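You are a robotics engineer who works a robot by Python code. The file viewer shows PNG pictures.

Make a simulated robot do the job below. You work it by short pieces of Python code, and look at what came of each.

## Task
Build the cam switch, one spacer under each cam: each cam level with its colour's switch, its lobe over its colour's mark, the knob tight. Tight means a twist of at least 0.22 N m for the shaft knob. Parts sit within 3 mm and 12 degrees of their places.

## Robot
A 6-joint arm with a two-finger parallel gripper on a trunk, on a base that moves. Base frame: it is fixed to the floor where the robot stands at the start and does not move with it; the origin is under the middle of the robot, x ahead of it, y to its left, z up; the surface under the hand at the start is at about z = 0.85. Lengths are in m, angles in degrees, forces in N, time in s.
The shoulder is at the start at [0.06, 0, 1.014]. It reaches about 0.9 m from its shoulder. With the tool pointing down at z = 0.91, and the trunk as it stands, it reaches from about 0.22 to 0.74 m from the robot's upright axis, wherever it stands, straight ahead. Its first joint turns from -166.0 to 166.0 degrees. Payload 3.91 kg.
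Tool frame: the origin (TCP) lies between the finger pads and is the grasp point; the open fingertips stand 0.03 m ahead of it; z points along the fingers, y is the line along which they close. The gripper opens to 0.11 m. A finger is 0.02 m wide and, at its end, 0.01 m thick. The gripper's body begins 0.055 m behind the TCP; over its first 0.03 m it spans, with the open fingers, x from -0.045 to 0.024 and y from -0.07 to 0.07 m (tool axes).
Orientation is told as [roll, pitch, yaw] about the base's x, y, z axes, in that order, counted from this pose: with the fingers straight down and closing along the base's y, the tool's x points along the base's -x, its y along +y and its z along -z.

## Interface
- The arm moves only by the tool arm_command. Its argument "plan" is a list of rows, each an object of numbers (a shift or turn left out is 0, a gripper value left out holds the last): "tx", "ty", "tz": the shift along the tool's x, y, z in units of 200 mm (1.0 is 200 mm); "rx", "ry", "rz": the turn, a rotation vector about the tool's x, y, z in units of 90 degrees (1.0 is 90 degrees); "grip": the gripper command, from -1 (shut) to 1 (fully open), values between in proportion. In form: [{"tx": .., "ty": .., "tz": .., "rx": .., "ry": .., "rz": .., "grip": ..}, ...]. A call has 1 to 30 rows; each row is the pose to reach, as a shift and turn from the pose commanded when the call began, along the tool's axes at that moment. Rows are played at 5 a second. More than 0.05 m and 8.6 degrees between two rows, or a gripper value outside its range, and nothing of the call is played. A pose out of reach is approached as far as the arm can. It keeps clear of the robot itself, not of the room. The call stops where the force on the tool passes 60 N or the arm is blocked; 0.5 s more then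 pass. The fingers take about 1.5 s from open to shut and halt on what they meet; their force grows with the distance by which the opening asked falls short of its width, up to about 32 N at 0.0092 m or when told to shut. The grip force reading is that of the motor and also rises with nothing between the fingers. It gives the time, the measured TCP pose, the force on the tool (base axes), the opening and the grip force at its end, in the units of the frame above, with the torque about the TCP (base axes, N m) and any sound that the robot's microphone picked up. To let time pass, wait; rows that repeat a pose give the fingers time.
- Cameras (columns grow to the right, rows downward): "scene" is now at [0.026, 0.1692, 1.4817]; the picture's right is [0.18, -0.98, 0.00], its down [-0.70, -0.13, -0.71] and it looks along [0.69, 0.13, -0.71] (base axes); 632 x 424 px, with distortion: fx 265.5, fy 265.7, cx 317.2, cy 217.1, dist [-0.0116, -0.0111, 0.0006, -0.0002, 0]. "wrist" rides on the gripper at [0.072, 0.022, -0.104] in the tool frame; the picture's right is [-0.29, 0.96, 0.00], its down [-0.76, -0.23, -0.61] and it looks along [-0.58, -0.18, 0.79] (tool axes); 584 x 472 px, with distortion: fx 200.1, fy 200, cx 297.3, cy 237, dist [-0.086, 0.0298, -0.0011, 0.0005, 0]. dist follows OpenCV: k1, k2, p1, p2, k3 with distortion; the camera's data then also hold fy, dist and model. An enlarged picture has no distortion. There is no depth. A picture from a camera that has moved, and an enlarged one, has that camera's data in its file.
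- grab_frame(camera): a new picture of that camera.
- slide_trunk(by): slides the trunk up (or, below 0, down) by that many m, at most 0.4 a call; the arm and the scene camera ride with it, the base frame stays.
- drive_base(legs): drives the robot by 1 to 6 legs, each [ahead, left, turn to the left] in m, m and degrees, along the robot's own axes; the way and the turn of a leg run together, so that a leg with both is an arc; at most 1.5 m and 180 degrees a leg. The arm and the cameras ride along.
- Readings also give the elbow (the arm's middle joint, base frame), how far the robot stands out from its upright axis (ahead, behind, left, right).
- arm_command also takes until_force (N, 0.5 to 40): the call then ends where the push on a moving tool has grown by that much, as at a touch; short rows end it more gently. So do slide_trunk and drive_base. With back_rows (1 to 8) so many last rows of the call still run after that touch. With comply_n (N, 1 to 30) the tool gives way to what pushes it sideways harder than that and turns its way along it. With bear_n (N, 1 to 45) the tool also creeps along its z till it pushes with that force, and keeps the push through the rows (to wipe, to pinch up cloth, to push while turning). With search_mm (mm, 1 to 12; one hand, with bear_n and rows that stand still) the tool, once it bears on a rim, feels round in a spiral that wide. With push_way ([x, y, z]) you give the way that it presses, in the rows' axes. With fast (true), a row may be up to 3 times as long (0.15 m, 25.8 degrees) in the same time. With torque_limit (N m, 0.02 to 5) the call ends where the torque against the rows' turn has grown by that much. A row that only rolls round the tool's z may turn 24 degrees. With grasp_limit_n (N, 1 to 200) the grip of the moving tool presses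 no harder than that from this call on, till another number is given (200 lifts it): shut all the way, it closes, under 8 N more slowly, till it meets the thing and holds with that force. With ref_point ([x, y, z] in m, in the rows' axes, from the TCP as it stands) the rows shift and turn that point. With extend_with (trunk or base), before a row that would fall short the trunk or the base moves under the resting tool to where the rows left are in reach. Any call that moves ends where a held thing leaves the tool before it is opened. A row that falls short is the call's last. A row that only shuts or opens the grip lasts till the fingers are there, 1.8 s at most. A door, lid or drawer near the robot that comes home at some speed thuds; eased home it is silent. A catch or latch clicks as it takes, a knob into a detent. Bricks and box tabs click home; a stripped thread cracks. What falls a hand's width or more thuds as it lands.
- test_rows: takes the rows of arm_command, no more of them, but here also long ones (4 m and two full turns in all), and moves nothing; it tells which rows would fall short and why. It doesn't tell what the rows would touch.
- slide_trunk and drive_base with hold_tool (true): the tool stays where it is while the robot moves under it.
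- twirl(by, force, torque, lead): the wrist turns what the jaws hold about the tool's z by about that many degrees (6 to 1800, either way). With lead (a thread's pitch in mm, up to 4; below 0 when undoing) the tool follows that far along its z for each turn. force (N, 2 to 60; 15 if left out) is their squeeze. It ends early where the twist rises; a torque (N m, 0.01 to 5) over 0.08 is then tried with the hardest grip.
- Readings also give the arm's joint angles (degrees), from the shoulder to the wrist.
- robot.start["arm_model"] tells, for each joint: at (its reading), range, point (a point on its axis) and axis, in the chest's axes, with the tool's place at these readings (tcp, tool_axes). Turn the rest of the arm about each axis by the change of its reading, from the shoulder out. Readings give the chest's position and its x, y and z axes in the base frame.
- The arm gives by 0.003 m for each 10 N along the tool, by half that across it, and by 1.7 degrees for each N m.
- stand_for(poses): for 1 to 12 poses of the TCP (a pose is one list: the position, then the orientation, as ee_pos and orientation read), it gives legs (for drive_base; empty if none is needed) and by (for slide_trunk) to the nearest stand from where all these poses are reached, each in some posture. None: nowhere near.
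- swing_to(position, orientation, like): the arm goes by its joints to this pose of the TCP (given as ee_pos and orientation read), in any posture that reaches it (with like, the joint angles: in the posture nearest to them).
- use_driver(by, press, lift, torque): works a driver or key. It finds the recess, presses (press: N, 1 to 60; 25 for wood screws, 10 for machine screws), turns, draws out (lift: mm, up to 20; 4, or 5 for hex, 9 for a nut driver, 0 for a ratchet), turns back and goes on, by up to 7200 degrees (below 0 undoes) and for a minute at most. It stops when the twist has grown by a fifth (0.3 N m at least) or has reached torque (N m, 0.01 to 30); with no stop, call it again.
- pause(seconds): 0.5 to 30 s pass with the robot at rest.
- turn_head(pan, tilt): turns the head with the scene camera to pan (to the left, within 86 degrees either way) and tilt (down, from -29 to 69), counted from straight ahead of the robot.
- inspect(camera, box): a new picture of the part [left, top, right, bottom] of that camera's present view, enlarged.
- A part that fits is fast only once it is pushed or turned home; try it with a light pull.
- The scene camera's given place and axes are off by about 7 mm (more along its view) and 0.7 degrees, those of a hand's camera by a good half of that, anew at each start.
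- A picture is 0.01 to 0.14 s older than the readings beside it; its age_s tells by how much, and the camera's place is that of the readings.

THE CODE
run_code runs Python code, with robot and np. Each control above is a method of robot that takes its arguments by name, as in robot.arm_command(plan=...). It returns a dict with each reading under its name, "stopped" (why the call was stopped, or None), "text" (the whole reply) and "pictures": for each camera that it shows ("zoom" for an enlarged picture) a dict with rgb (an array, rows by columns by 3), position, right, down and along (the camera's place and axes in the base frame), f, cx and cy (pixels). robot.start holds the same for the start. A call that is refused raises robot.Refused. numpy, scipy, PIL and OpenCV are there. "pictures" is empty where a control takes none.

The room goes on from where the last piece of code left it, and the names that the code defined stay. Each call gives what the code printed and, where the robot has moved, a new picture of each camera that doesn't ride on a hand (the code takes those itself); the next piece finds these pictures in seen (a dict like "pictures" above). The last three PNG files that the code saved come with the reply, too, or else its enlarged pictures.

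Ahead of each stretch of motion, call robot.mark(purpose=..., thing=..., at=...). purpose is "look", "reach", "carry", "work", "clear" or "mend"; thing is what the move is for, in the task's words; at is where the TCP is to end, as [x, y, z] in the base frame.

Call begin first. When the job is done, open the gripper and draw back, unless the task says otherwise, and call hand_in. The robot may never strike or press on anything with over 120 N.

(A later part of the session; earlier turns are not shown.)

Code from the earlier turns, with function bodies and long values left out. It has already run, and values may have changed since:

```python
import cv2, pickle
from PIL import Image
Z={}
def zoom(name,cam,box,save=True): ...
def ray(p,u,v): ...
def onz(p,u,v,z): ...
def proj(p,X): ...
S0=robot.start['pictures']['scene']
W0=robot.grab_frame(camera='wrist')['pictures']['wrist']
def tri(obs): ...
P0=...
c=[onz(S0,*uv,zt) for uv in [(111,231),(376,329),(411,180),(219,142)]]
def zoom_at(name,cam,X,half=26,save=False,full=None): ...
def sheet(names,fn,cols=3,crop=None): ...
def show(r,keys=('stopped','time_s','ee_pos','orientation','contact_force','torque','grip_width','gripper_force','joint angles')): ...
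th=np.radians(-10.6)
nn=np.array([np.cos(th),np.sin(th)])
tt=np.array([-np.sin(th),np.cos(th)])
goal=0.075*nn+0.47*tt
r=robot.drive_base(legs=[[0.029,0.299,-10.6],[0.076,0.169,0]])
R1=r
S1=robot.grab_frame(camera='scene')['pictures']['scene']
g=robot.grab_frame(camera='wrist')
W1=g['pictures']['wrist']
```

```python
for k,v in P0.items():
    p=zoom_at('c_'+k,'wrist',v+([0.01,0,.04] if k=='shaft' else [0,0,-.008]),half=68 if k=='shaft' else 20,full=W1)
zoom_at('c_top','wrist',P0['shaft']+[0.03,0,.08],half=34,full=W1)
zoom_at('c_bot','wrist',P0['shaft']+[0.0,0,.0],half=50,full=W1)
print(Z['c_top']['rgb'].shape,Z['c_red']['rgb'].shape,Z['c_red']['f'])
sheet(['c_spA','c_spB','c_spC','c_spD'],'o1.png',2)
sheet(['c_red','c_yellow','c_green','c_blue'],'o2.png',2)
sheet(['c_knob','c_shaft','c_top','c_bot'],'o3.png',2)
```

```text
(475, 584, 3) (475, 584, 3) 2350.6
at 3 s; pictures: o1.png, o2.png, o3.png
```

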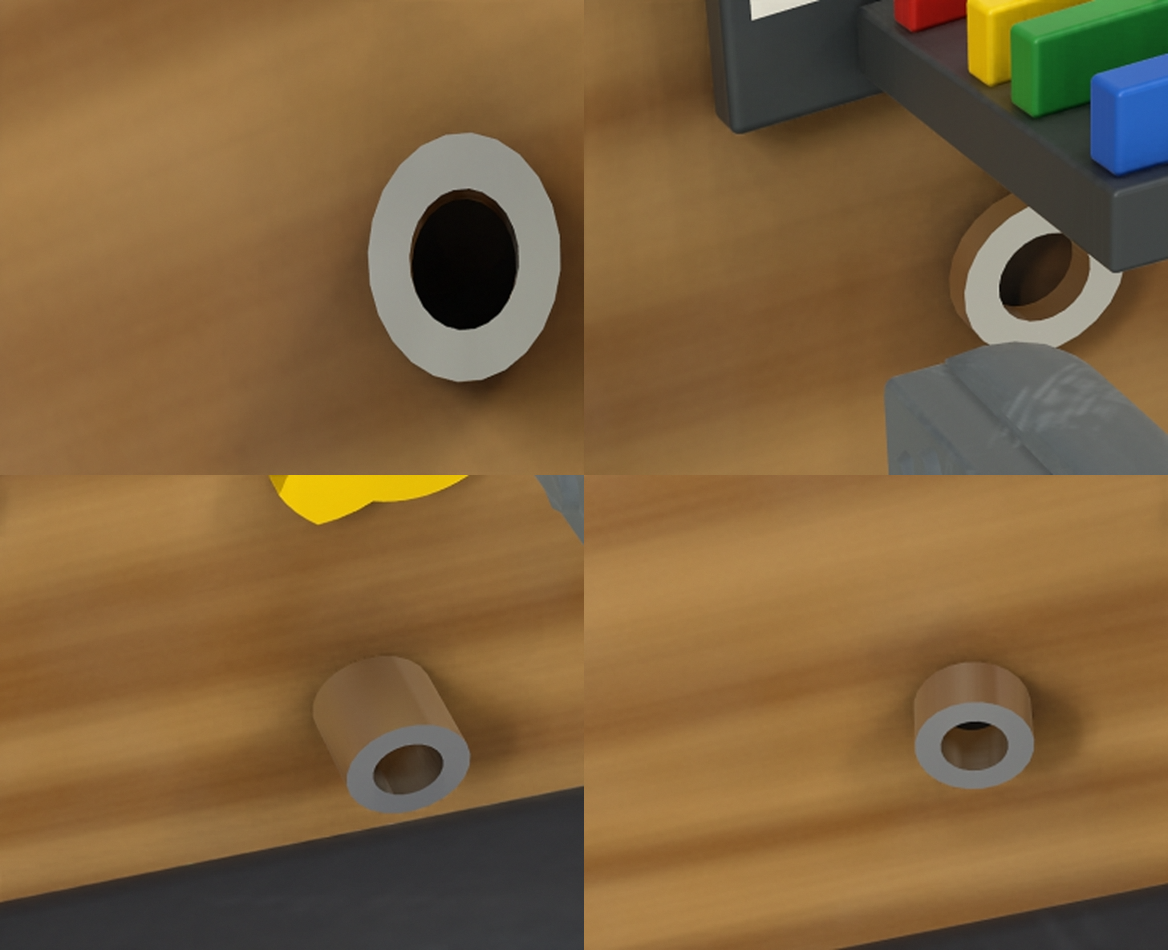

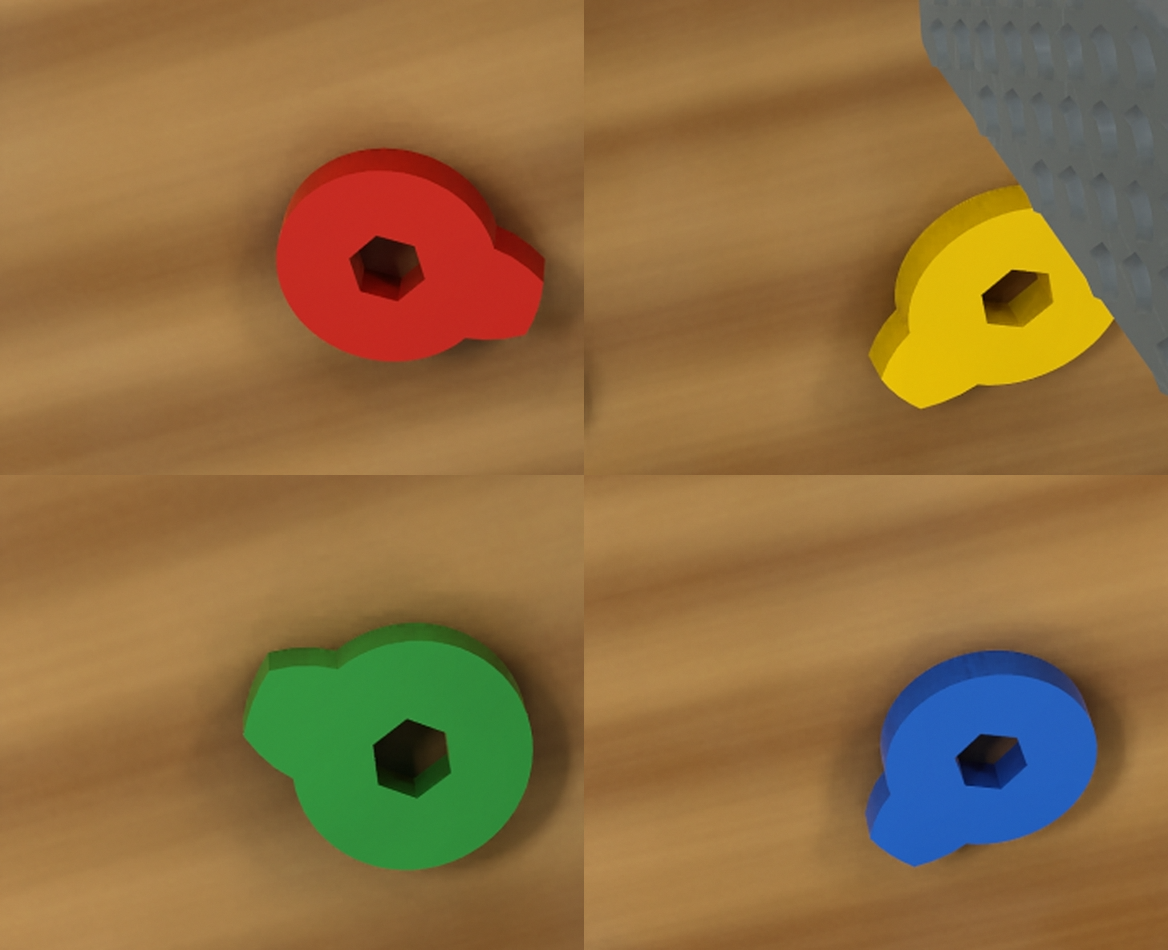

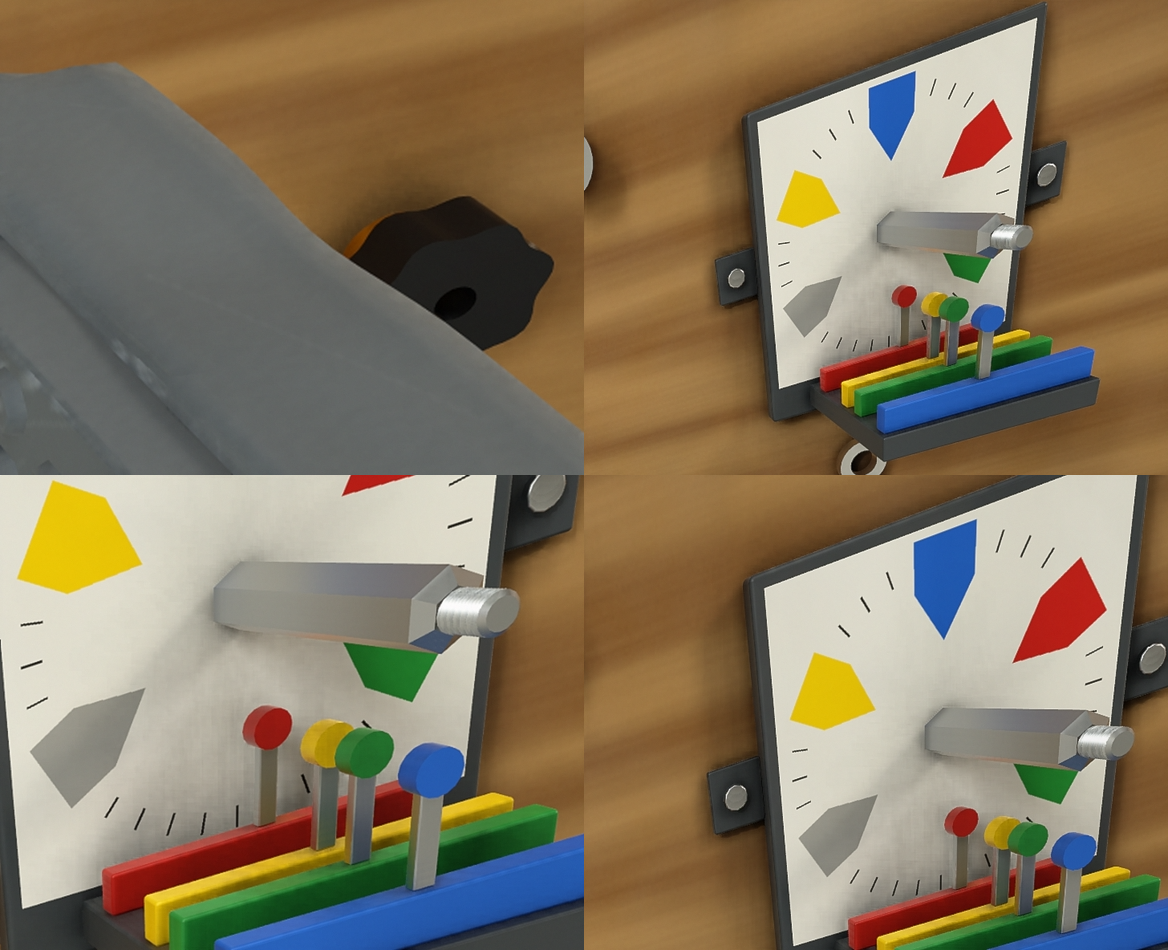

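```python
from scipy.optimize import least_squares
from scipy.spatial.transform import Rotation as Rot
OBS=[]
def add(view,off=(0,0),**pts):
    for k,(u,v) in pts.items(): OBS.append((view,k,u-off[0],v-off[1]))
add('a_spA',spA=(307,188));add('a_spC',spC=(318,182));add('a_spD',spD=(316,192))
add('a_red',red=(322,185.5));add('a_yellow',yellow=(311,185));add('a_green',green=(321,192));add('a_blue',blue=(318,188));add('a_knob',knob=(308,183))
add('a_shaft',(632,0),FL=(803,332),FR=(1011,395),BR=(1124,231))
add('a_top',(0,421),stud=(282,583),rb=(361,561),rg=(383,652),ry=(398,704),rr=(421,801),pTR=(586,500))
add('a_bot',(632,421),tr=(854,746),tb=(906,808),ty=(1016,795),tx=(1072,720),bl=(720,677),br=(1227,826))
add('b_spA',spA=(220,139.5));add('b_spC',spC=(241,157));add('b_spD',spD=(259,164))
add('b_red',red=(267,154));add('b_yellow',yellow=(241,144));add('b_green',green=(254.5,147));add('b_blue',blue=(260,147));add('b_knob',knob=(234,150))
add('b_top',(0,421),stud=(255,607),rb=(251,540))
add('b_bot',(632,421),tr=(826,630),tb=(894,678),ty=(968,653),tx=(972,580),tg=(833,559),FL=(704,738),FR=(1078,801),BR=(1077,484),BL=(746,437),bl=(680,579),br=(1122,649))
add('c_spA',spA=(464.5,258));add('c_spB',spB=(460,277));add('c_spC',spC=(408,294));add('c_spD',spD=(390,271))
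add('c_red',red=(387,268));add('c_yellow',yellow=(433.5,298));add('c_green',green=(412,283));add('c_blue',blue=(407,286));add('c_knob',knob=(456,303))
add('c_shaft',(584,0),FL=(1037,18),pTR=(884,441))
add('c_top',(0,475),stud=(499,610),rr=(270,727),ry=(330,743),rg=(368,752),rb=(437,771),tx=(145,688),ty=(142,564),BR=(22,908))
add('c_bot',(584,475),tb=(944,640),tr=(1013,662),FR=(764,588),br=(736,797),bl=(1154,658))
add('w_a',spA=(430,77),green=(281,312),spB=(451,299),yellow=(363,407),knob=(510,404),br=(461,171))
def corr(p,e,b=None):
    q=dict(p); M=np.stack([p['right'],p['down'],p['along']],1)
    U,_,Vt=np.linalg.svd(M); M=U@Vt
    pos=np.array(p['position'])+M@e[:3]; M=M@Rot.from_rotvec(e[3:6]).as_matrix()
    if b is not None:
        Rb=Rot.from_rotvec(b[3:6]).as_matrix(); pos=Rb@(pos-[0,0,1.0])+[0,0,1.0]+b[:3]; M=Rb@M
    q['position']=pos;q['right'],q['down'],q['along']=M.T
    return q
names=sorted({o[1] for o in OBS})
X0={}
for n in names:
    ob=[(Z[v],u,w) for v,k,u,w in OBS if k==n]
    X0[n]=tri(ob)[0] if len(ob)>1 else onz(*ob[0],0.88)
dial=['FL','FR','BR','BL','tr','tb','ty','tx','tg']; cams=['red','yellow','green','blue']
def view(v,x):
    return corr(Z[v],x[0:6] if v[0] in 'ab' else x[6:12],x[12:18] if v[0] in 'aw' else None)
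def res(x):
    X=dict(zip(names,x[18:].reshape(-1,3))); V={v:view(v,x) for v in {o[0] for o in OBS}}; r=[]
    for v,k,u,w in OBS:
        s=np.hypot(1.0,0.0005*V[v]['f']); r+=list((proj(V[v],X[k])[0]-[u,w])/s)
    r+=list(x[0:3]/[.005,.005,.008])+list(x[3:6]/np.radians(.5))+list(x[6:9]/[.003,.003,.004])+list(x[9:12]/np.radians(.3))+list(x[12:15]/[.002,.002,.0005])+list(x[15:18]/np.radians([.04,.04,.1]))
    for grp in (dial,cams):
        zz=np.array([X[k][2] for k in grp]); r+=list((zz-zz.mean())/.0001)
    return np.array(r)
sol=least_squares(res,np.concatenate([np.zeros(18)]+[X0[n] for n in names]),x_scale=0.001)
x=sol.x; print(sol.cost,len(sol.fun),len(x)); sd=np.sqrt(np.diag(np.linalg.inv(sol.jac.T@sol.jac)))
for i in (0,6,12): print(x[i:i+3]*1000,np.degrees(x[i+3:i+6]),'sd',sd[i:i+3]*1000,np.degrees(sd[i+3:i+6]))
X=dict(zip(names,x[18:].reshape(-1,3)))
for i,n in enumerate(names): print(n,X[n],sd[18+3*i:21+3*i]*1000)
print([(o[0],o[1],sol.fun[2*i:2*i+2].round(1)) for i,o in enumerate(OBS) if np.abs(sol.fun[2*i:2*i+2]).max()>1.5])
xBA=x.copy()
```

```text
22.463797714679874 179 96
[-2.585  -2.983  -7.6575] [ 0.1723 -0.6841  0.6965] sd [3.0868 2.896  4.0056] [0.1637 0.1738 0.1652]
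[-0.8042 -0.3635  3.0356] [ 0.0373 -0.06   -0.1523] sd [2.5623 2.5783 3.4771] [0.1818 0.138  0.166 ]
[-0.1003  0.5908  0.0971] [ 0.0136 -0.0186 -0.0787] sd [1.5065 1.8748 0.4647] [0.0375 0.0336 0.0586]
BL [0.65   0.5461 0.8672] [3.333  3.0378 3.8466]
BR [0.6256 0.4184 0.8672] [3.2097 2.8208 3.8468]
FL [0.5227 0.5706 0.8672] [3.2425 3.033  3.8457]
FR [0.498  0.4433 0.8672] [3.1896 2.8246 3.8458]
bl [0.59   0.5756 0.8609] [3.259  3.0457 3.9326]
blue [0.8159 0.2916 0.8639] [3.4546 2.9456 4.0748]
br [0.5583 0.4141 0.8609] [3.1691 2.8138 3.9259]
green [0.6645 0.2892 0.8639] [3.1533 2.8145 4.0716]
knob [0.8671 0.565  0.8794] [3.5716 3.2496 4.1216]
pTR [0.6342 0.4364 0.9806] [3.2333 2.807  3.8863]
rb [0.6042 0.489  0.9766] [3.0842 2.8044 3.6483]
red [0.6921 0.1673 0.8639] [3.271  2.9618 4.074 ]
rg [0.6035 0.4883 0.9466] [3.1402 2.8626 3.8566]
rr [0.6036 0.4881 0.8914] [3.1944 2.9089 3.9959]
ry [0.6032 0.4877 0.9282] [3.1564 2.8756 3.8998]
spA [0.4674 0.3487 0.8739] [3.1849 2.7731 3.8253]
spB [0.6989 0.4567 0.863 ] [3.2752 2.9427 4.2347]
spC [0.9361 0.3881 0.881 ] [3.8577 3.0994 4.3219]
spD [0.863  0.1769 0.8698] [3.7191 3.079  4.3974]
stud [0.5734 0.4949 0.9937] [3.0654 2.7895 3.591 ]
tb [0.5448 0.5005 0.8672] [3.1952 2.8952 3.846 ]
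tg [0.5937 0.5172 0.8672] [3.2593 2.9604 3.8466]
tr [0.5643 0.5232 0.8672] [3.2071 2.934  3.8462]
tx [0.584  0.4663 0.8672] [3.1872 2.8477 3.8465]
ty [0.5544 0.4722 0.8672] [3.1809 2.8516 3.8462]
yellow [0.8429 0.4155 0.8639] [3.4899 3.0112 4.0746]
[('w_a', 'yellow', array([-0.4,  3. ])), ('w_a', 'knob', array([-0.3,  1.6]))]
at 3 s; pictures: none, as the robot has not moved
```

```python
V=lambda n:view(n,xBA)
zc=X['red'][2]
def pol(n,pts,z,c,off=(0,0)):
    Q=np.array([onz(V(n),u-off[0],v-off[1],z) for u,v in pts])[:,:2]-c[:2]
    return [(round(float(np.hypot(*q))*1000,2),round(float(np.degrees(np.arctan2(q[1],q[0]))),1)) for q in Q]
print('green hex',pol('c_green',[(408,719),(446,731),(451,771),(417,798),(377,786),(374,745)],zc,X['green'],(0,475)))
print('green outl',pol('c_green',[(533,748),(410,871),(412,641),(293,779),(246,738),(269,670),(339,668)],zc,X['green'],(0,475)))
print('red',pol('c_red',[(377,236),(415,246),(425,279),(398,301),(358,291),(350,258),(494,248),(543,282),(527,335),(464,338)],zc,X['red']))
print('yellow',pol('b_yellow',[(914,87),(969,83),(1004,120),(974,149)],zc,X['yellow'],(632,0)))
print('blue',pol('c_blue',[(889,795),(871,838),(914,866),(966,845)],zc,X['blue'],(584,475)))
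print('spA',pol('c_spA',[(369,258),(561,258),(465,132),(465,382),(410,259),(519,259),(465,189),(465,330)],X['spA'][2],X['spA']))
cen=np.mean([X[k] for k in('FL','FR','BR','BL')],0);print('cen',cen,(X['tg']+X['ty'])/2,(X['tr']+X['tx'])/2)
for k in('tg','tr','tb','ty','tx'): d=X[k]-cen;print(k,np.hypot(*d[:2]),np.degrees(np.arctan2(d[1],d[0])))
for a,b in(('BL','FL'),('BR','FR')): d=X[a]-X[b];print(np.hypot(*d[:2]),np.degrees(np.arctan2(d[1],d[0])))
# hex corners at the foot of the chamfer
print(tri([(V('b_top'),243,688-421),(V('c_top'),448,565-475),(V('a_top'),280,663-421)]))
print(tri([(V('b_top'),274,680-421),(V('c_top'),413,600-475),(V('a_top'),311,659-421)]))
print(tri([(V('c_top'),409,643-475),(V('a_top'),332,641-421)]))
print('hex foot',pol('c_top',[(241,561),(214,589),(214,623)],cen[2],cen,(0,475)))
def height(n,c,u,v,r):
    o,d=ray(V(n),u,v); t=(np.linalg.norm(c[:2]-o[:2])-r)/np.linalg.norm(d[:2]); return c[2]-(o+t*d)[2]
print('h',height('a_spA',X['spA'],320,303,.015),height('a_spC',X['spC'],322,707-421,.015),height('a_spD',X['spD'],944-632,688-421,.015),height('b_spC',X['spC'],222,745-472,.015),height('a_green',X['green'],321,709-421,.0235),height('a_knob',X['knob'],325,274,.01))
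p=zoom('f_l','wrist',[190,195,270,275],False);p=zoom('f_r','wrist',[355,155,445,235],False)
sheet(['f_l','f_r'],'o1.png',2)
p=zoom('f_s','scene',[445,120,600,225])
S1c=corr(S1,xBA[:6]); print('edges',[round(onz(S1c,*uv,.854)[:2]@nn,3) for uv in [(174,333),(478,393),(258,179),(500,203)]])
```

```text
green hex [(8.15, 161.6), (8.45, 103.7), (8.37, 42.9), (8.68, -18.3), (9.06, -76.0), (8.21, -136.4)]
green outl [(23.97, 67.3), (24.61, -25.6), (23.81, 155.7), (24.13, -106.8), (33.49, -124.6), (34.04, -149.4), (23.91, -167.8)]
red [(8.36, 164.8), (8.44, 104.8), (8.37, 44.1), (8.46, -15.8), (8.94, -77.8), (8.43, -136.0), (23.83, 75.1), (33.79, 56.7), (34.32, 32.5), (23.86, 13.8)]
yellow [(23.56, -34.6), (33.96, -52.9), (33.93, -77.5), (24.13, -95.8)]
blue [(24.58, -94.1), (34.0, -76.2), (34.14, -52.6), (24.71, -34.2)]
spA [(14.8, -117.7), (15.11, 62.5), (14.8, 152.2), (15.32, -26.6), (8.42, -117.0), (8.57, 61.8), (8.22, 151.7), (8.78, -26.2)]
cen [0.5741 0.4946 0.8672] [0.5741 0.4947 0.8672] [0.5742 0.4947 0.8672]
tg 0.029966005046630148 49.03526779072817
tr 0.030199882691072363 108.83766368168973
tb 0.02982209380228706 168.598722774708
ty 0.029807405381830784 -131.2047450589694
tx 0.030032044220206503 -70.56235213641322
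0.12963570801790691 -10.888556970261442
0.12999190022240034 -11.061681248689856
(array([0.5659, 0.4964, 0.974 ]), [0.0001, 0.0004, 0.0005])
(array([0.5687, 0.4893, 0.9737]), [0.0004, 0.0005, 0.0005])
(array([0.5768, 0.4874, 0.9734]), [0.0001, 0.0001])
hex foot [(7.79, 165.8), (7.47, -127.8), (8.17, -65.4)]
h 0.019961788919998336 0.026647438792879563 0.014620585815319553 0.02706237597448702 0.010034389232012941 0.025846833191162988
edges [np.float64(0.283), np.float64(0.278), np.float64(0.897), np.float64(0.9)]
at 3 s; pictures: o1.png, f_s.png
```

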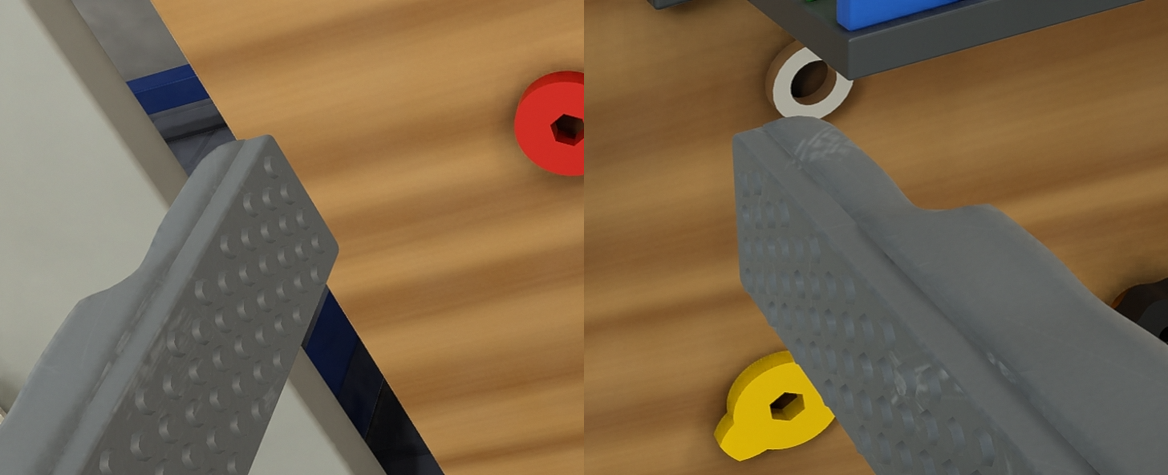

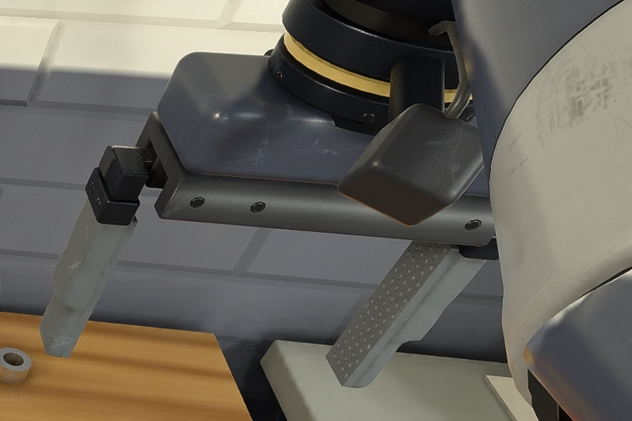

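```python
R0=np.diag([-1.,1,-1])
def Rof(o): return Rot.from_euler('xyz',o,degrees=True).as_matrix()@R0
def oof(R): return Rot.from_matrix(R@R0).as_euler('xyz',degrees=True)
pT,RT=np.array(R1['ee_pos']),Rof(R1['orientation'])
print('cam in tool',RT.T@(W1['position']-pT), Rof(robot.start['orientation']).T@(W0['position']-robot.start['ee_pos']))
print(RT.T@np.stack([W1['right'],W1['down'],W1['along']],1)); print(R0.T@np.stack([W0['right'],W0['down'],W0['along']],1))
FO=[('f_l',1,-1,272,133),('f_l',-1,-1,341,251),('f_r',1,1,149,135),('f_r',-1,1,157,283),('f_s',-1,-1,326,357),('f_s',1,-1,344,388)]
def res2(x):
    r=list(res(x[:-3])); w,h,zt=x[-3:]
    for v,sx,sy,u,vv in FO:
        q=corr(Z[v],x[0:6] if v=='f_s' else x[6:12])
        r+=list((proj(q,pT+RT@[sx*w,sy*h,zt])[0]-[u,vv])/2.5)
    return np.array(r+[(w-.01)/.002,(h-.055)/.0005,(zt-.03)/.001])
sol=least_squares(res2,np.concatenate([xBA,[.01,.055,.03]]),x_scale=0.001)
x=sol.x; print(sol.cost,x[-3:],sol.fun[-15:].round(1)); sd=np.sqrt(np.diag(np.linalg.inv(sol.jac.T@sol.jac)))
for i in (0,6,12): print(x[i:i+3]*1000,np.degrees(x[i+3:i+6]),'sd',sd[i:i+3]*1000,np.degrees(sd[i+3:i+6]))
X=dict(zip(names,x[18:-3].reshape(-1,3)))
for i,n in enumerate(names): print(n,X[n],sd[18+3*i:21+3*i]*1000)
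xBA=x[:-3].copy()
```

```text
cam in tool [ 0.071   0.0223 -0.104 ] [ 0.0721  0.0219 -0.1025]
[[-0.2903 -0.7611 -0.58  ]
 [ 0.957  -0.2306 -0.1763]
 [ 0.0004 -0.6062  0.7953]]
[[-0.2895 -0.7606 -0.5812]
 [ 0.9571 -0.2288 -0.1774]
 [ 0.002  -0.6077  0.7942]]
24.77004095986227 [0.0098 0.0554 0.0296] [-0.   0.2  0.6 -0.5 -0.2 -0.2 -0.   0.2  0.7 -0.2  0.3 -0.3 -0.1  0.8 -0.4]
[ 0.0298 -1.126  -4.7744] [ 0.1232 -0.7052  0.7073] sd [1.9216 1.7759 2.2053] [0.157  0.1538 0.1177]
[-2.5736 -1.6721  6.8248] [ 0.0602 -0.0618 -0.16  ] sd [0.3772 0.7304 1.3212] [0.1722 0.1218 0.113 ]
[-0.3306  0.6954  0.1201] [ 0.0145 -0.021  -0.0732] sd [1.1627 1.7869 0.4608] [0.0374 0.0333 0.058 ]
BL [0.6499 0.5438 0.8639] [1.5526 1.4058 2.302 ]
BR [0.6255 0.4162 0.8639] [1.2866 0.8902 2.3015]
FL [0.5227 0.5682 0.8638] [1.2066 1.3944 2.3017]
FR [0.4981 0.4411 0.8639] [1.0877 0.9164 2.301 ]
bl [0.59   0.5733 0.8574] [1.3262 1.4332 2.4544]
blue [0.8157 0.2896 0.8604] [1.9457 1.0523 2.4862]
br [0.5583 0.4119 0.8575] [1.1339 0.874  2.3992]
green [0.6645 0.2871 0.8604] [1.2696 0.8306 2.4824]
knob [0.8669 0.5627 0.8758] [2.1955 1.6522 2.5825]
pTR [0.6341 0.4341 0.9772] [1.4489 0.9778 2.3414]
rb [0.6042 0.4867 0.9732] [1.0351 0.9694 1.9818]
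red [0.6921 0.1653 0.8604] [1.4552 1.1826 2.485 ]
rg [0.6034 0.486  0.9432] [1.1555 1.103  2.3124]
rr [0.6036 0.4858 0.888 ] [1.2582 1.1582 2.5199]
ry [0.6032 0.4854 0.9248] [1.1861 1.1154 2.3775]
spA [0.4675 0.3466 0.8705] [1.0303 0.7202 2.2757]
spB [0.6989 0.4546 0.8593] [1.5698 1.1515 2.7973]
spC [0.9358 0.386  0.8773] [2.7036 1.2677 2.8158]
spD [0.8628 0.1749 0.8662] [2.4069 1.3663 2.892 ]
stud [0.5734 0.4926 0.9903] [0.9437 0.9616 1.911 ]
tb [0.5449 0.4982 0.8638] [1.1519 1.106  2.3013]
tg [0.5937 0.5149 0.8639] [1.3646 1.2632 2.302 ]
tr [0.5643 0.5209 0.8639] [1.196  1.1953 2.3015]
tx [0.584  0.464  0.8639] [1.1874 0.987  2.3013]
ty [0.5544 0.4699 0.8638] [1.1355 0.9982 2.3012]
yellow [0.8427 0.4133 0.8604] [2.0488 1.1754 2.4859]
at 3 s; pictures: none, as the robot has not moved
```

```python
from scipy.spatial.transform import Slerp
from scipy.special import comb
TIP=0.026
cur=R1
def gv(w): return float(np.clip(w/0.11*2-1,-1,1))
def pose_of(r): return np.array(r['ee_pos']),Rof(r['orientation'])
def tcp_for(G,R): return np.array(G)-TIP*R[:,2]
def rows_from(poses,base=None):
    p0,Ra=base or pose_of(cur); rows=[]
    for p,R,g in poses:
        t=Ra.T@(p-p0)/0.2; w=np.degrees(Rot.from_matrix(Ra.T@R).as_rotvec())/90
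        row=dict(tx=t[0],ty=t[1],tz=t[2],rx=w[0],ry=w[1],rz=w[2])
        if g is not None: row['grip']=g
        rows.append({k:float(v) for k,v in row.items()})
    return rows
def flow(ctrl,o1,g0=None,g1=None,rot=(0,1),gr=(0,.7),step=0.046,dang=8.2,start=None,nmin=3):
    """smooth Bezier path of the TCP through control points; orientation blended over part of the way"""
    p0,o0=start or (np.array(cur['ee_pos']),np.array(cur['orientation'],float))
    C=np.array([p0]+[np.array(c,float) for c in ctrl]); n=len(C)-1; s=np.linspace(0,1,801)
    P=sum(comb(n,i)*(s**i*(1-s)**(n-i))[:,None]*C[i] for i in range(n+1))
    L=np.r_[0,np.cumsum(np.linalg.norm(np.diff(P,axis=0),axis=1))]; l=L/max(L[-1],1e-9)
    sm=lambda a,b:(lambda u:u*u*(3-2*u))(np.clip((l-a)/(b-a),0,1))
    O=np.array(o0)+sm(*rot)[:,None]*(np.array(o1,float)-o0)
    RR=Rot.from_euler('xyz',O,degrees=True); da=np.degrees((RR[:-1].inv()*RR[1:]).magnitude())
    T=np.r_[0,np.cumsum(((np.diff(L)/step)**4+(da/dang)**4)**.25)]
    N=max(nmin,int(np.ceil(T[-1]+1.7)))
    v=np.ones(N); v[0]=.45; v[-1]=.25; v[-2]=min(v[-2],.65)
    tk=np.cumsum(v)/v.sum()*T[-1]; out=[]
    for t in tk:
        i=min(np.searchsorted(T,t-1e-12),800)
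        out.append((P[i],Rof(O[i]),None if g1 is None else float(g0+(g1-g0)*sm(*gr)[i])))
    out[-1]=(P[-1],Rof(O[-1]),g1)
    return out
LOG=[]
def go(poses,**kw):
    global cur
    while poses:
        part,poses=poses[:30],poses[30:]
        cur=robot.arm_command(plan=rows_from(part),**kw); LOG.append(cur)
        print('aim',part[-1][0],oof(part[-1][1]).round(1),len(part),'rows'); show(cur)
        if cur['stopped']: break
    return cur
ZT=0.8505
oD=[0,-12,-22]; RD=Rof(oD)
pre=tcp_for([X['spD'][0],X['spD'][1],ZT+0.010+0.03],RD)
path=flow([pre+[-0.08,0.035,0.2],pre+[0,0,0.08],pre],oD,1.0,gv(0.05))
print(robot.test_rows(plan=rows_from(path))['text'],len(path))
```

```text
every row is in reach 12
at 3 s; pictures: scene
```

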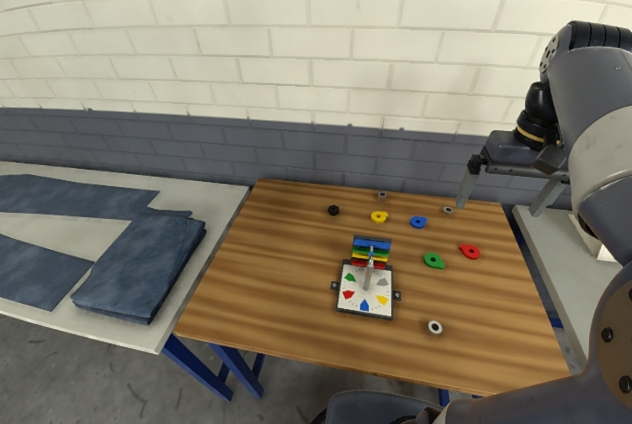

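```python
robot.mark(purpose='reach',thing='spacer for the red cam (14 mm)',at=list(pre-[0,0,.03]))
go(path)
def W(name):
    p=robot.grab_frame(camera='wrist')['pictures']['wrist']; Z[name]=p; return p
def zw(name,Xp,half,full):
    u,v=proj(corr(full,xBA[6:12]),np.array(Xp))[0]; hw=half*584/472
    return zoom(name,'wrist',[int(round(b)) for b in (max(0,u-hw),max(0,v-half),min(584,u+hw),min(472,v+half))],False)
f=W('d_full'); zw('d_spD',X['spD'],40,f); sheet(['d_full','d_spD'],'o1.png',2)
p,R=pose_of(cur); print(R.T@(f['position']-p))
```

```text
aim [0.8578 0.177  0.9159] [  0. -12. -22.] 12 rows
{'stopped': None, 'time_s': 6.5, 'ee_pos': [0.8571, 0.1778, 0.9165], 'orientation': [0.0, -12.0, -22.1], 'contact_force': [-0.2, -0.2, 0.0], 'torque': [-0.01, 0.02, -0.01], 'grip_width': 0.0493, 'gripper_force': 0.1, 'joint angles': [11.5, 64.7, 0.0, 33.8, 0.1, 69.4, -0.2]}
[ 0.0709  0.0206 -0.1028]
at 7 s; pictures: scene, o1.png
```

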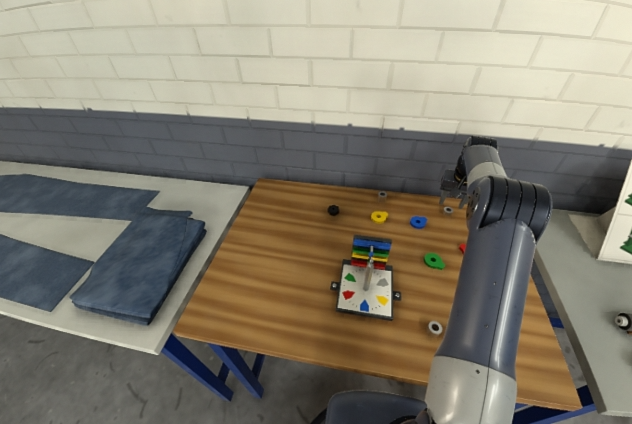

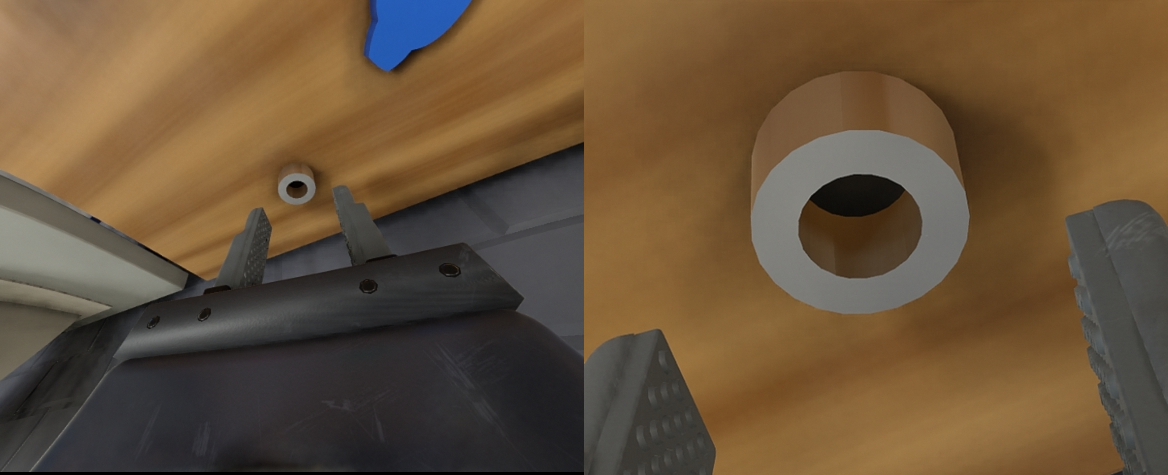

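```python
from scipy.ndimage import map_coordinates, gaussian_filter
q=corr(W1,xBA[6:12]); HEp=RT.T@(q['position']-pT); HER=RT.T@np.stack([q['right'],q['down'],q['along']],1); print(HEp)
def wc(p,pose=None):
    P,R=pose or pose_of(cur); q=dict(p); q['position']=P+R@HEp; q['right'],q['down'],q['along']=(R@HER).T; return q
def edges(p,Pts,Tan,rng):
    im=p.get('_sm')
    if im is None: im=p['_sm']=gaussian_filter(p['rgb'].astype(float),(0.8,0.8,0))
    a=proj(p,Pts); b=proj(p,Pts+Tan*1e-4); t=b-a; t/=np.linalg.norm(t,axis=1)[:,None]; n=np.stack([-t[:,1],t[:,0]],1)
    s=np.arange(-rng-1,rng+1.01,0.25); Q=a[:,None]+s[None,:,None]*n[:,None]
    pr=np.stack([map_coordinates(im[...,c],[Q[...,1],Q[...,0]],order=1,mode='nearest') for c in range(3)],-1)
    g=np.linalg.norm(pr[:,8:]-pr[:,:-8],axis=2); ss=s[4:-4]; i=g.argmax(1); gm=g.max(1)
    w=np.where(np.abs(ss[None]-ss[i][:,None])<=2,np.clip(g-0.6*gm[:,None],0,None),0); d=(w*ss).sum(1)/np.maximum(w.sum(1),1e-9)
    H,Wd=im.shape[:2]; ok=(gm>9)&(i>0)&(i<len(ss)-1)&(a[:,0]>3)&(a[:,0]<Wd-4)&(a[:,1]>3)&(a[:,1]<H-4)
    return a+d[:,None]*n,n,ok
def fit(ps,model,x0,free,rngs=(14,7,4,3),draw=None,mask=None):
    if isinstance(ps,dict): ps=[ps]
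    x=np.array(x0,float)
    for rng in rngs:
        E=[]
        for p in ps:
            Pts,Tan,vis=model(x,p); e,n,ok=edges(p,Pts,Tan,rng); ok&=vis
            if mask is not None: ok&=mask(p,e)
            E.append((e,n,ok))
        def f(y):
            z=x.copy(); z[free]=y
            return np.concatenate([((proj(p,model(z,p)[0])-e)*n).sum(1)[ok] for p,(e,n,ok) in zip(ps,E)])
        s=least_squares(f,x[free],loss='cauchy',f_scale=max(0.5,rng/6),x_scale='jac'); x[free]=s.x
    info=f'n={len(s.fun)} inl={np.mean(np.abs(s.fun)<1):.2f} med={np.median(np.abs(s.fun)):.2f}'
    if draw:
        for j,p in enumerate(ps):
            key=draw+(str(j) if j else ''); im=(Z[key]['rgb'] if key in Z and Z[key].get('src') is p['rgb'] else p['rgb']).copy()
            Pts,_,vis=model(x,p)
            for u,v in proj(p,Pts[vis]):
                if 0<=u<im.shape[1]-1 and 0<=v<im.shape[0]-1: cv2.circle(im,(int(round(u)),int(round(v))),1,(255,0,255),-1)
            Z[key]={'rgb':im,'src':p['rgb']}
    return x,info
def circ(r,z,a):
    return np.stack([r*np.cos(a),r*np.sin(a),0*a+z],1),np.stack([-np.sin(a),np.cos(a),0*a],1)
def place(x,P,T):
    M=Rot.from_rotvec(np.radians([x[4],x[5],0])).as_matrix()@Rot.from_euler('z',x[3],degrees=True).as_matrix()
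    return P@M.T+x[:3],T@M.T
def facing(x,p,a,lim=0.25):
    d=np.array(p['position'])[:2]-x[:2]; return np.cos(a+np.radians(x[3])-np.arctan2(d[1],d[0]))>lim
def m_sp(x,p):   # x,y,ztop,yaw,rx,ry,Ro,Ri,h
    a=np.linspace(0,2*np.pi,90,endpoint=False); A=[circ(x[6],0,a),circ(x[7],0,a[::2]),circ(x[6],-x[8],a)]
    P,T=place(x,np.vstack([k[0] for k in A]),np.vstack([k[1] for k in A]))
    return P,T,np.r_[np.ones(135,bool),facing(x,p,a)]
p=wc(Z['d_spD']); c0=onz(p,276,224,ZT+.014)
xs,info=fit(p,m_sp,list(c0)+[0,0,0,.01492,.0085,.014],[0,1,2,7,8],draw='dr'); print(xs,info)
print(fit(p,m_sp,xs,[0,1,2,4,5,7,8]))
sheet(['dr'],'o1.png',1)
P,R=pose_of(cur)
print([proj(p,P+R@[sx*.0098,sy*(.0493/2+.0004),.0296]) for sx,sy in((1,-1),(-1,-1),(1,1))])
```

```text
[ 0.0691  0.019  -0.0976]
[0.861  0.1753 0.8652 0.     0.     0.     0.0149 0.0085 0.0148] n=173 inl=0.99 med=0.20
(array([ 0.8611,  0.1753,  0.8651,  0.    ,  0.0003, -0.19  ,  0.0149,  0.0085,  0.0149]), 'n=173 inl=0.99 med=0.19')
[array([[ 79.4449, 327.2311]]), array([[136.4508, 452.0077]]), array([[479.4299, 217.2051]])]
at 7 s; pictures: o1.png
```

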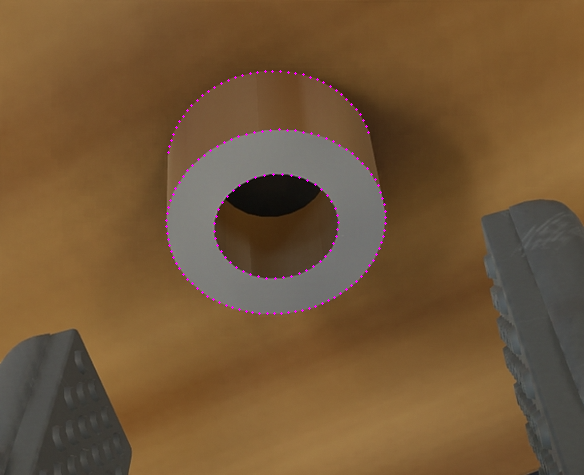

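```python
G=np.array([xs[0],xs[1],0.860]); tg=tcp_for(G,RD)
robot.mark(purpose='reach',thing='spacer for the red cam',at=list(tg))
path=flow([tg],oD,step=0.02)
go(path+[(tg,RD,None),(tg,RD,-1.0)],grasp_limit_n=22)
P,R=pose_of(cur)
f=W('e_full'); zw('e_sp',P+R@[0,0,TIP],45,f)
p=wc(Z['e_sp']); xh,info=fit(p,m_sp,xs,[0,1,2,4,5],draw='dr'); print(xh,info,R.T@(xh[:3]-P))
sheet(['e_full','dr'],'o1.png',2)
```

```text
aim [0.856  0.1773 0.8854] [  0. -12. -22.] 6 rows
{'stopped': None, 'time_s': 8.5, 'ee_pos': [0.8573, 0.1772, 0.8841], 'orientation': [-0.1, -11.8, -21.7], 'contact_force': [0.2, -0.3, 0.0], 'torque': [0.02, -0.02, 0.01], 'grip_width': 0.0286, 'gripper_force': 17.4, 'joint angles': [11.7, 66.4, 0.0, 35.8, 0.1, 65.9, -0.7]}
[ 0.8624  0.1749  0.8637  0.      0.0806 -0.0501  0.0149  0.0085  0.0148] n=158 inl=0.94 med=0.18 [-0.0013 -0.0002  0.0212]
at 9 s; pictures: scene, o1.png
```

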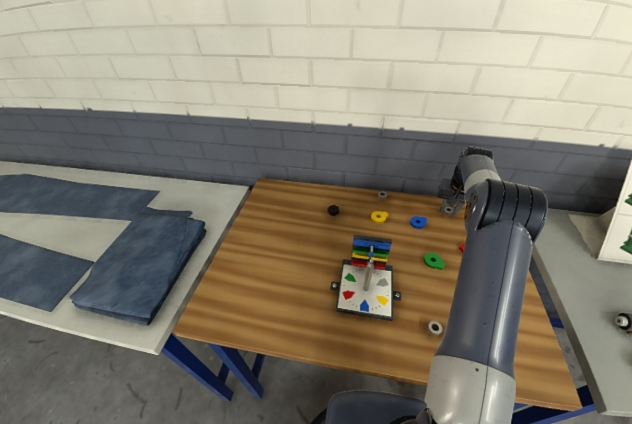

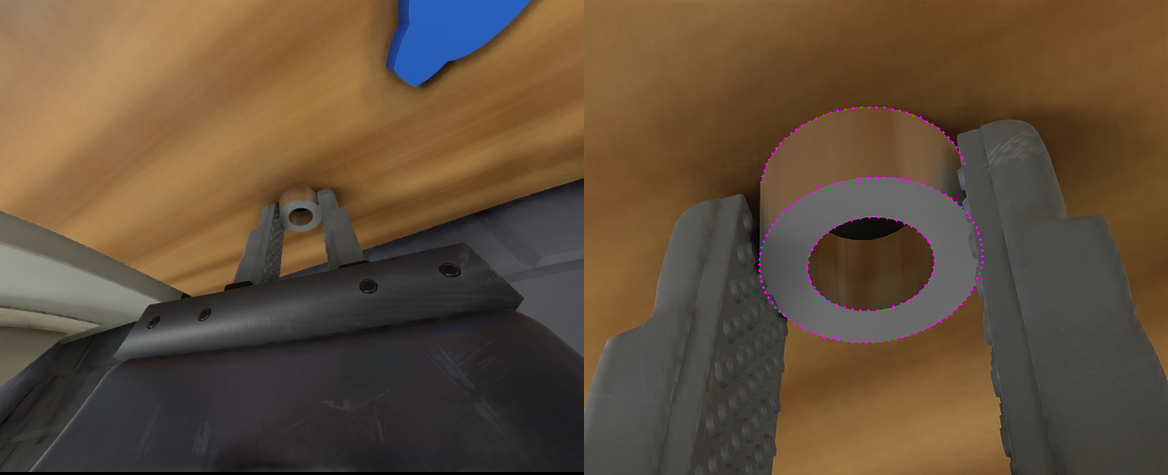

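```python
EST=[np.array([0.8567,0.177,0.8848]),Rof([0,-11.95,-21.9])]
def rows_from(poses,base=None):
    p0,Ra=base or EST; rows=[]
    for p,R,g in poses:
        t=Ra.T@(p-p0)/0.2; w=np.degrees(Rot.from_matrix(Ra.T@R).as_rotvec())/90
        row=dict(tx=t[0],ty=t[1],tz=t[2],rx=w[0],ry=w[1],rz=w[2])
        if g is not None: row['grip']=g
        rows.append({k:float(v) for k,v in row.items()})
    return rows
def go(poses,gain=0.2,**kw):
    global cur
    while poses:
        part,poses=poses[:30],poses[30:]
        cur=robot.arm_command(plan=rows_from(part),**kw); LOG.append(cur)
        P,R=pose_of(cur); p,Rc=part[-1][:2]
        print('aim',p,oof(Rc).round(1),len(part),'rows; off mm',((P-p)*1000).round(1)); show(cur)
        if cur['stopped']: EST[:]=[P,R]; print(cur['text'][:400]); break
        EST[:]=[p+gain*(P-p),Rc@Rot.from_rotvec(gain*Rot.from_matrix(Rc.T@R).as_rotvec()).as_matrix()]
    return cur
_flow=flow
def flow(ctrl,o1,*a,start=None,**k):
    return _flow(ctrl,o1,*a,start=start or (EST[0].copy(),oof(EST[1])),**k)
def wc(p,pose=None):
    P,R=pose or EST; q=dict(p); q['position']=P+R@HEp; q['right'],q['down'],q['along']=(R@HER).T; return q
SH=np.array([0.5738,0.4929]); ZD=0.8638; AX=-11.0
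ax=np.array([np.cos(np.radians(AX)),np.sin(np.radians(AX))]); ay=np.array([-ax[1],ax[0]])
def report(path,below=0.045):
    for p,R,g in path:
        t=p+below*R[:,2]; d=t[:2]-SH; print('  n %.3f t %.3f z %.3f yaw %.0f'%(d@ax,d@ay,t[2],oof(R)[2]),g if g is None else round(g,2))
held=np.array([-0.0013,-0.0002,0.0212])
oS=[0,-12,-11]; RS=Rof(oS)
hov=np.r_[SH,0.990+0.007+0.015]-RS@held
path=flow([EST[0]+[-0.015,0.006,0.14],hov+[0.06,-0.09,0.06],hov+[0,0,0.05],hov],oS)
report(path,0.037); print(robot.test_rows(plan=rows_from(path))['text'])
```

```text
n 0.341 t -0.256 z 0.869 yaw -22 None
  n 0.322 t -0.244 z 0.908 yaw -21 None
  n 0.294 t -0.225 z 0.938 yaw -21 None
  n 0.262 t -0.203 z 0.963 yaw -19 None
  n 0.230 t -0.180 z 0.983 yaw -18 None
  n 0.195 t -0.155 z 0.999 yaw -17 None
  n 0.160 t -0.128 z 1.012 yaw -15 None
  n 0.125 t -0.102 z 1.022 yaw -14 None
  n 0.090 t -0.074 z 1.029 yaw -13 None
  n 0.055 t -0.046 z 1.031 yaw -12 None
  n 0.021 t -0.017 z 1.025 yaw -11 None
  n 0.004 t -0.001 z 1.007 yaw -11 None
  n 0.002 t 0.000 z 0.996 yaw -11 None
every row is in reach
at 9 s; pictures: scene
```

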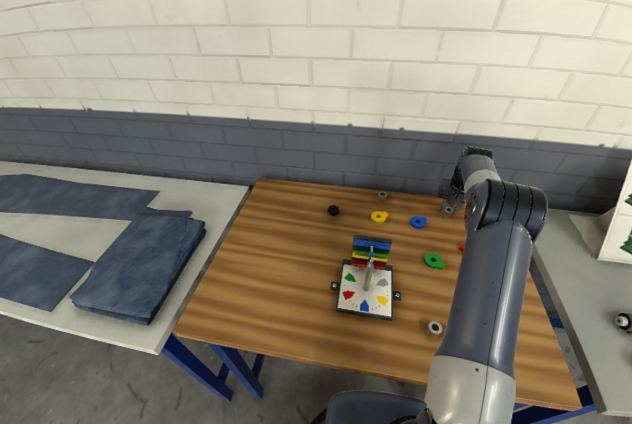

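```python
robot.mark(purpose='carry',thing='spacer for the red cam',at=list(hov))
go(path)
P,R=EST
f=W('g_full'); zw('g_sp',P+R@[0,0,TIP+.008],50,f); zw('g_dial',np.r_[SH,ZD+.02],90,f)
def zs(name,Xp,half):
    full=robot.grab_frame(camera='scene')['pictures']['scene']
    return zoom_at(name,'scene',Xp,half,False,corr(full,xBA[:6]))
zs('g_s',np.r_[SH,0.96],45)
sheet(['g_full','g_sp','g_dial','g_s'],'o1.png',2)
for n,uv in [('c_bot',q) for q in [(944,640),(915,596),(914,543),(976,520),(975,574),(764,588)]]:
    d=onz(view(n,xBA),uv[0]-584,uv[1]-475,ZD)[:2]-(X['tg']+X['ty'])[:2]/2; print(round(d@ax,4),round(d@ay,4))
```

```text
aim [0.5683 0.4942 1.0325] [ -0. -12. -11.] 13 rows; off mm [-0.3 -0.7 -0.5]
{'stopped': None, 'time_s': 12.1, 'ee_pos': [0.568, 0.4935, 1.032], 'orientation': [-0.3, -12.0, -10.8], 'contact_force': [-0.8, -0.4, -1.2], 'torque': [-0.01, -0.01, 0.02], 'grip_width': 0.0286, 'gripper_force': 19.5, 'joint angles': [-22.7, 5.8, 0.0, 104.9, -5.6, 58.4, 25.4]}
-0.0296 0.0003
-0.0462 -0.0104
-0.0616 -0.0107
-0.0616 0.0109
-0.0463 0.0111
-0.0648 -0.0649
at 12 s; pictures: scene, o1.png
```

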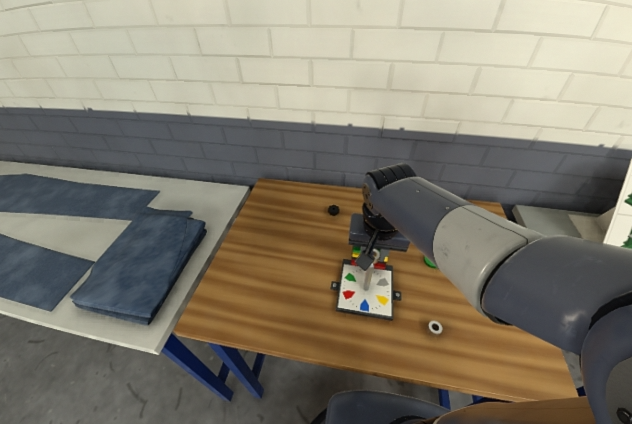

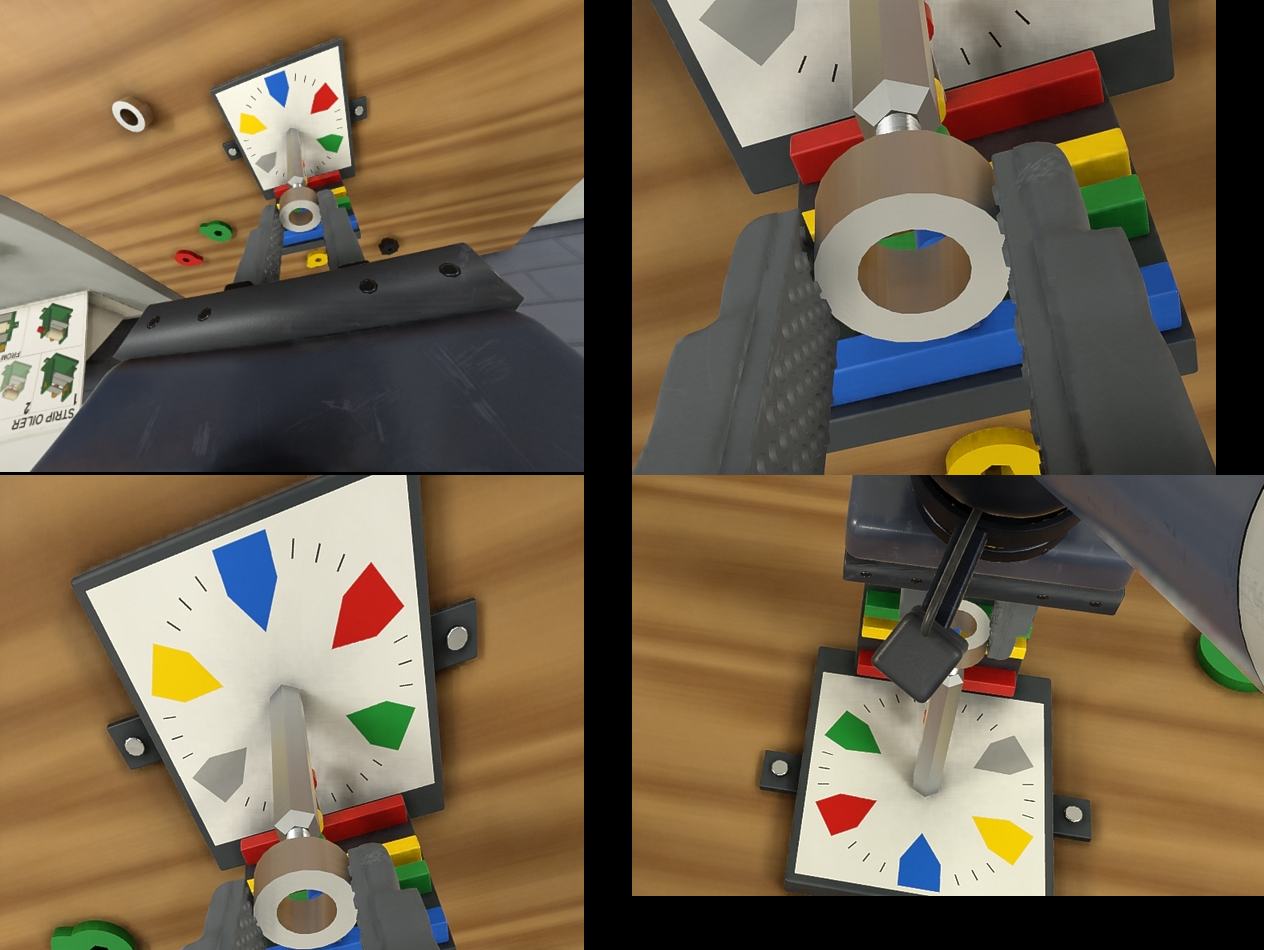

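```python
def seg(a,b,n,z=None):
    a,b=np.array(a,float),np.array(b,float)
    if z is not None: a,b=np.r_[a,z],np.r_[b,z]
    s=np.linspace(.12,.88,n)[:,None]; return a+(b-a)*s,np.tile((b-a)/np.linalg.norm(b-a),(n,1))
def m_dial(x,p):  # x,y,z,yaw,rx,ry,rtip,rsh,rend,hw
    A=[]; h=.065; C=[(h,h),(-h,h),(-h,-h),(h,-h)]
    for i in range(3): A.append(seg(C[i],C[i+1],24,0))
    for k in range(1,6):
        M=Rot.from_euler('z',60*k,degrees=True).as_matrix()[:2,:2]
        Q=[M@q for q in [(x[6],0),(x[7],x[9]),(x[8],x[9]),(x[8],-x[9]),(x[7],-x[9])]]
        for i in range(5): A.append(seg(Q[i],Q[(i+1)%5],7,0))
    P,T=place(x,np.vstack([k[0] for k in A]),np.vstack([k[1] for k in A])); return P,T,np.ones(len(P),bool)
xd=np.r_[SH,ZD,AX,0,0,.0298,.0462,.0617,.0108]
xd,info=fit(wc(Z['g_dial']),m_dial,xd,list(range(10)),draw='dr'); print(xd,info)
P,R=EST
x0=np.r_[P+R@held,0,0,0,.01492,.0085,.015]
xh,info=fit(wc(Z['g_sp']),m_sp,x0,[0,1,2,4,5],rngs=(8,4,3),draw='dr2'); print(xh,info,R.T@(xh[:3]-P))
def frame(x): return np.array(x[:3]),Rot.from_rotvec(np.radians([x[4],x[5],0])).as_matrix()@Rot.from_euler('z',x[3],degrees=True).as_matrix()
def rel(xd,xh):
    o,M=frame(xd); o2,M2=frame(xh); return M.T@(o2-o)*1000,Rot.from_matrix(M.T@M2).as_euler('zyx',degrees=True)
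print('rel',rel(xd,xh))
# shaft: corner rays at the foot and top of the chamfer
o,M=frame(xd); p=wc(Z['g_sp'])
def fs(y):
    r=[]
    for ang,uv in((180,(887,78)),(120,(929,86)),(240,(855,103))):
        a=np.radians(ang); r+=list(proj(p,o+M@[y[0]*np.cos(a),y[0]*np.sin(a)+y[2],y[1]])[0]-[uv[0]-632,uv[1]])
    return r
s=least_squares(fs,[.008,.107,0],x_scale=.001);print(s.x,s.fun)
sheet(['dr','dr2'],'o1.png',2)
```

```text
[  0.5744   0.4924   0.8639 -11.0962   0.1205  -0.1655   0.03     0.0468   0.062    0.0108] n=247 inl=1.00 med=0.08
[ 0.5739  0.4926  1.0117  0.     -0.0204 -0.3848  0.0149  0.0085  0.015 ] n=157 inl=0.96 med=0.18 [-0.0015 -0.0003  0.0215]
rel (array([ -0.1026,   0.4888, 147.7379]), array([11.0964, -0.2422, -0.0961]))
[0.0076 0.1057 0.0003] [-1.052  -1.2394 -0.4231 -1.2403  1.5071  2.5282]
at 12 s; pictures: o1.png
```

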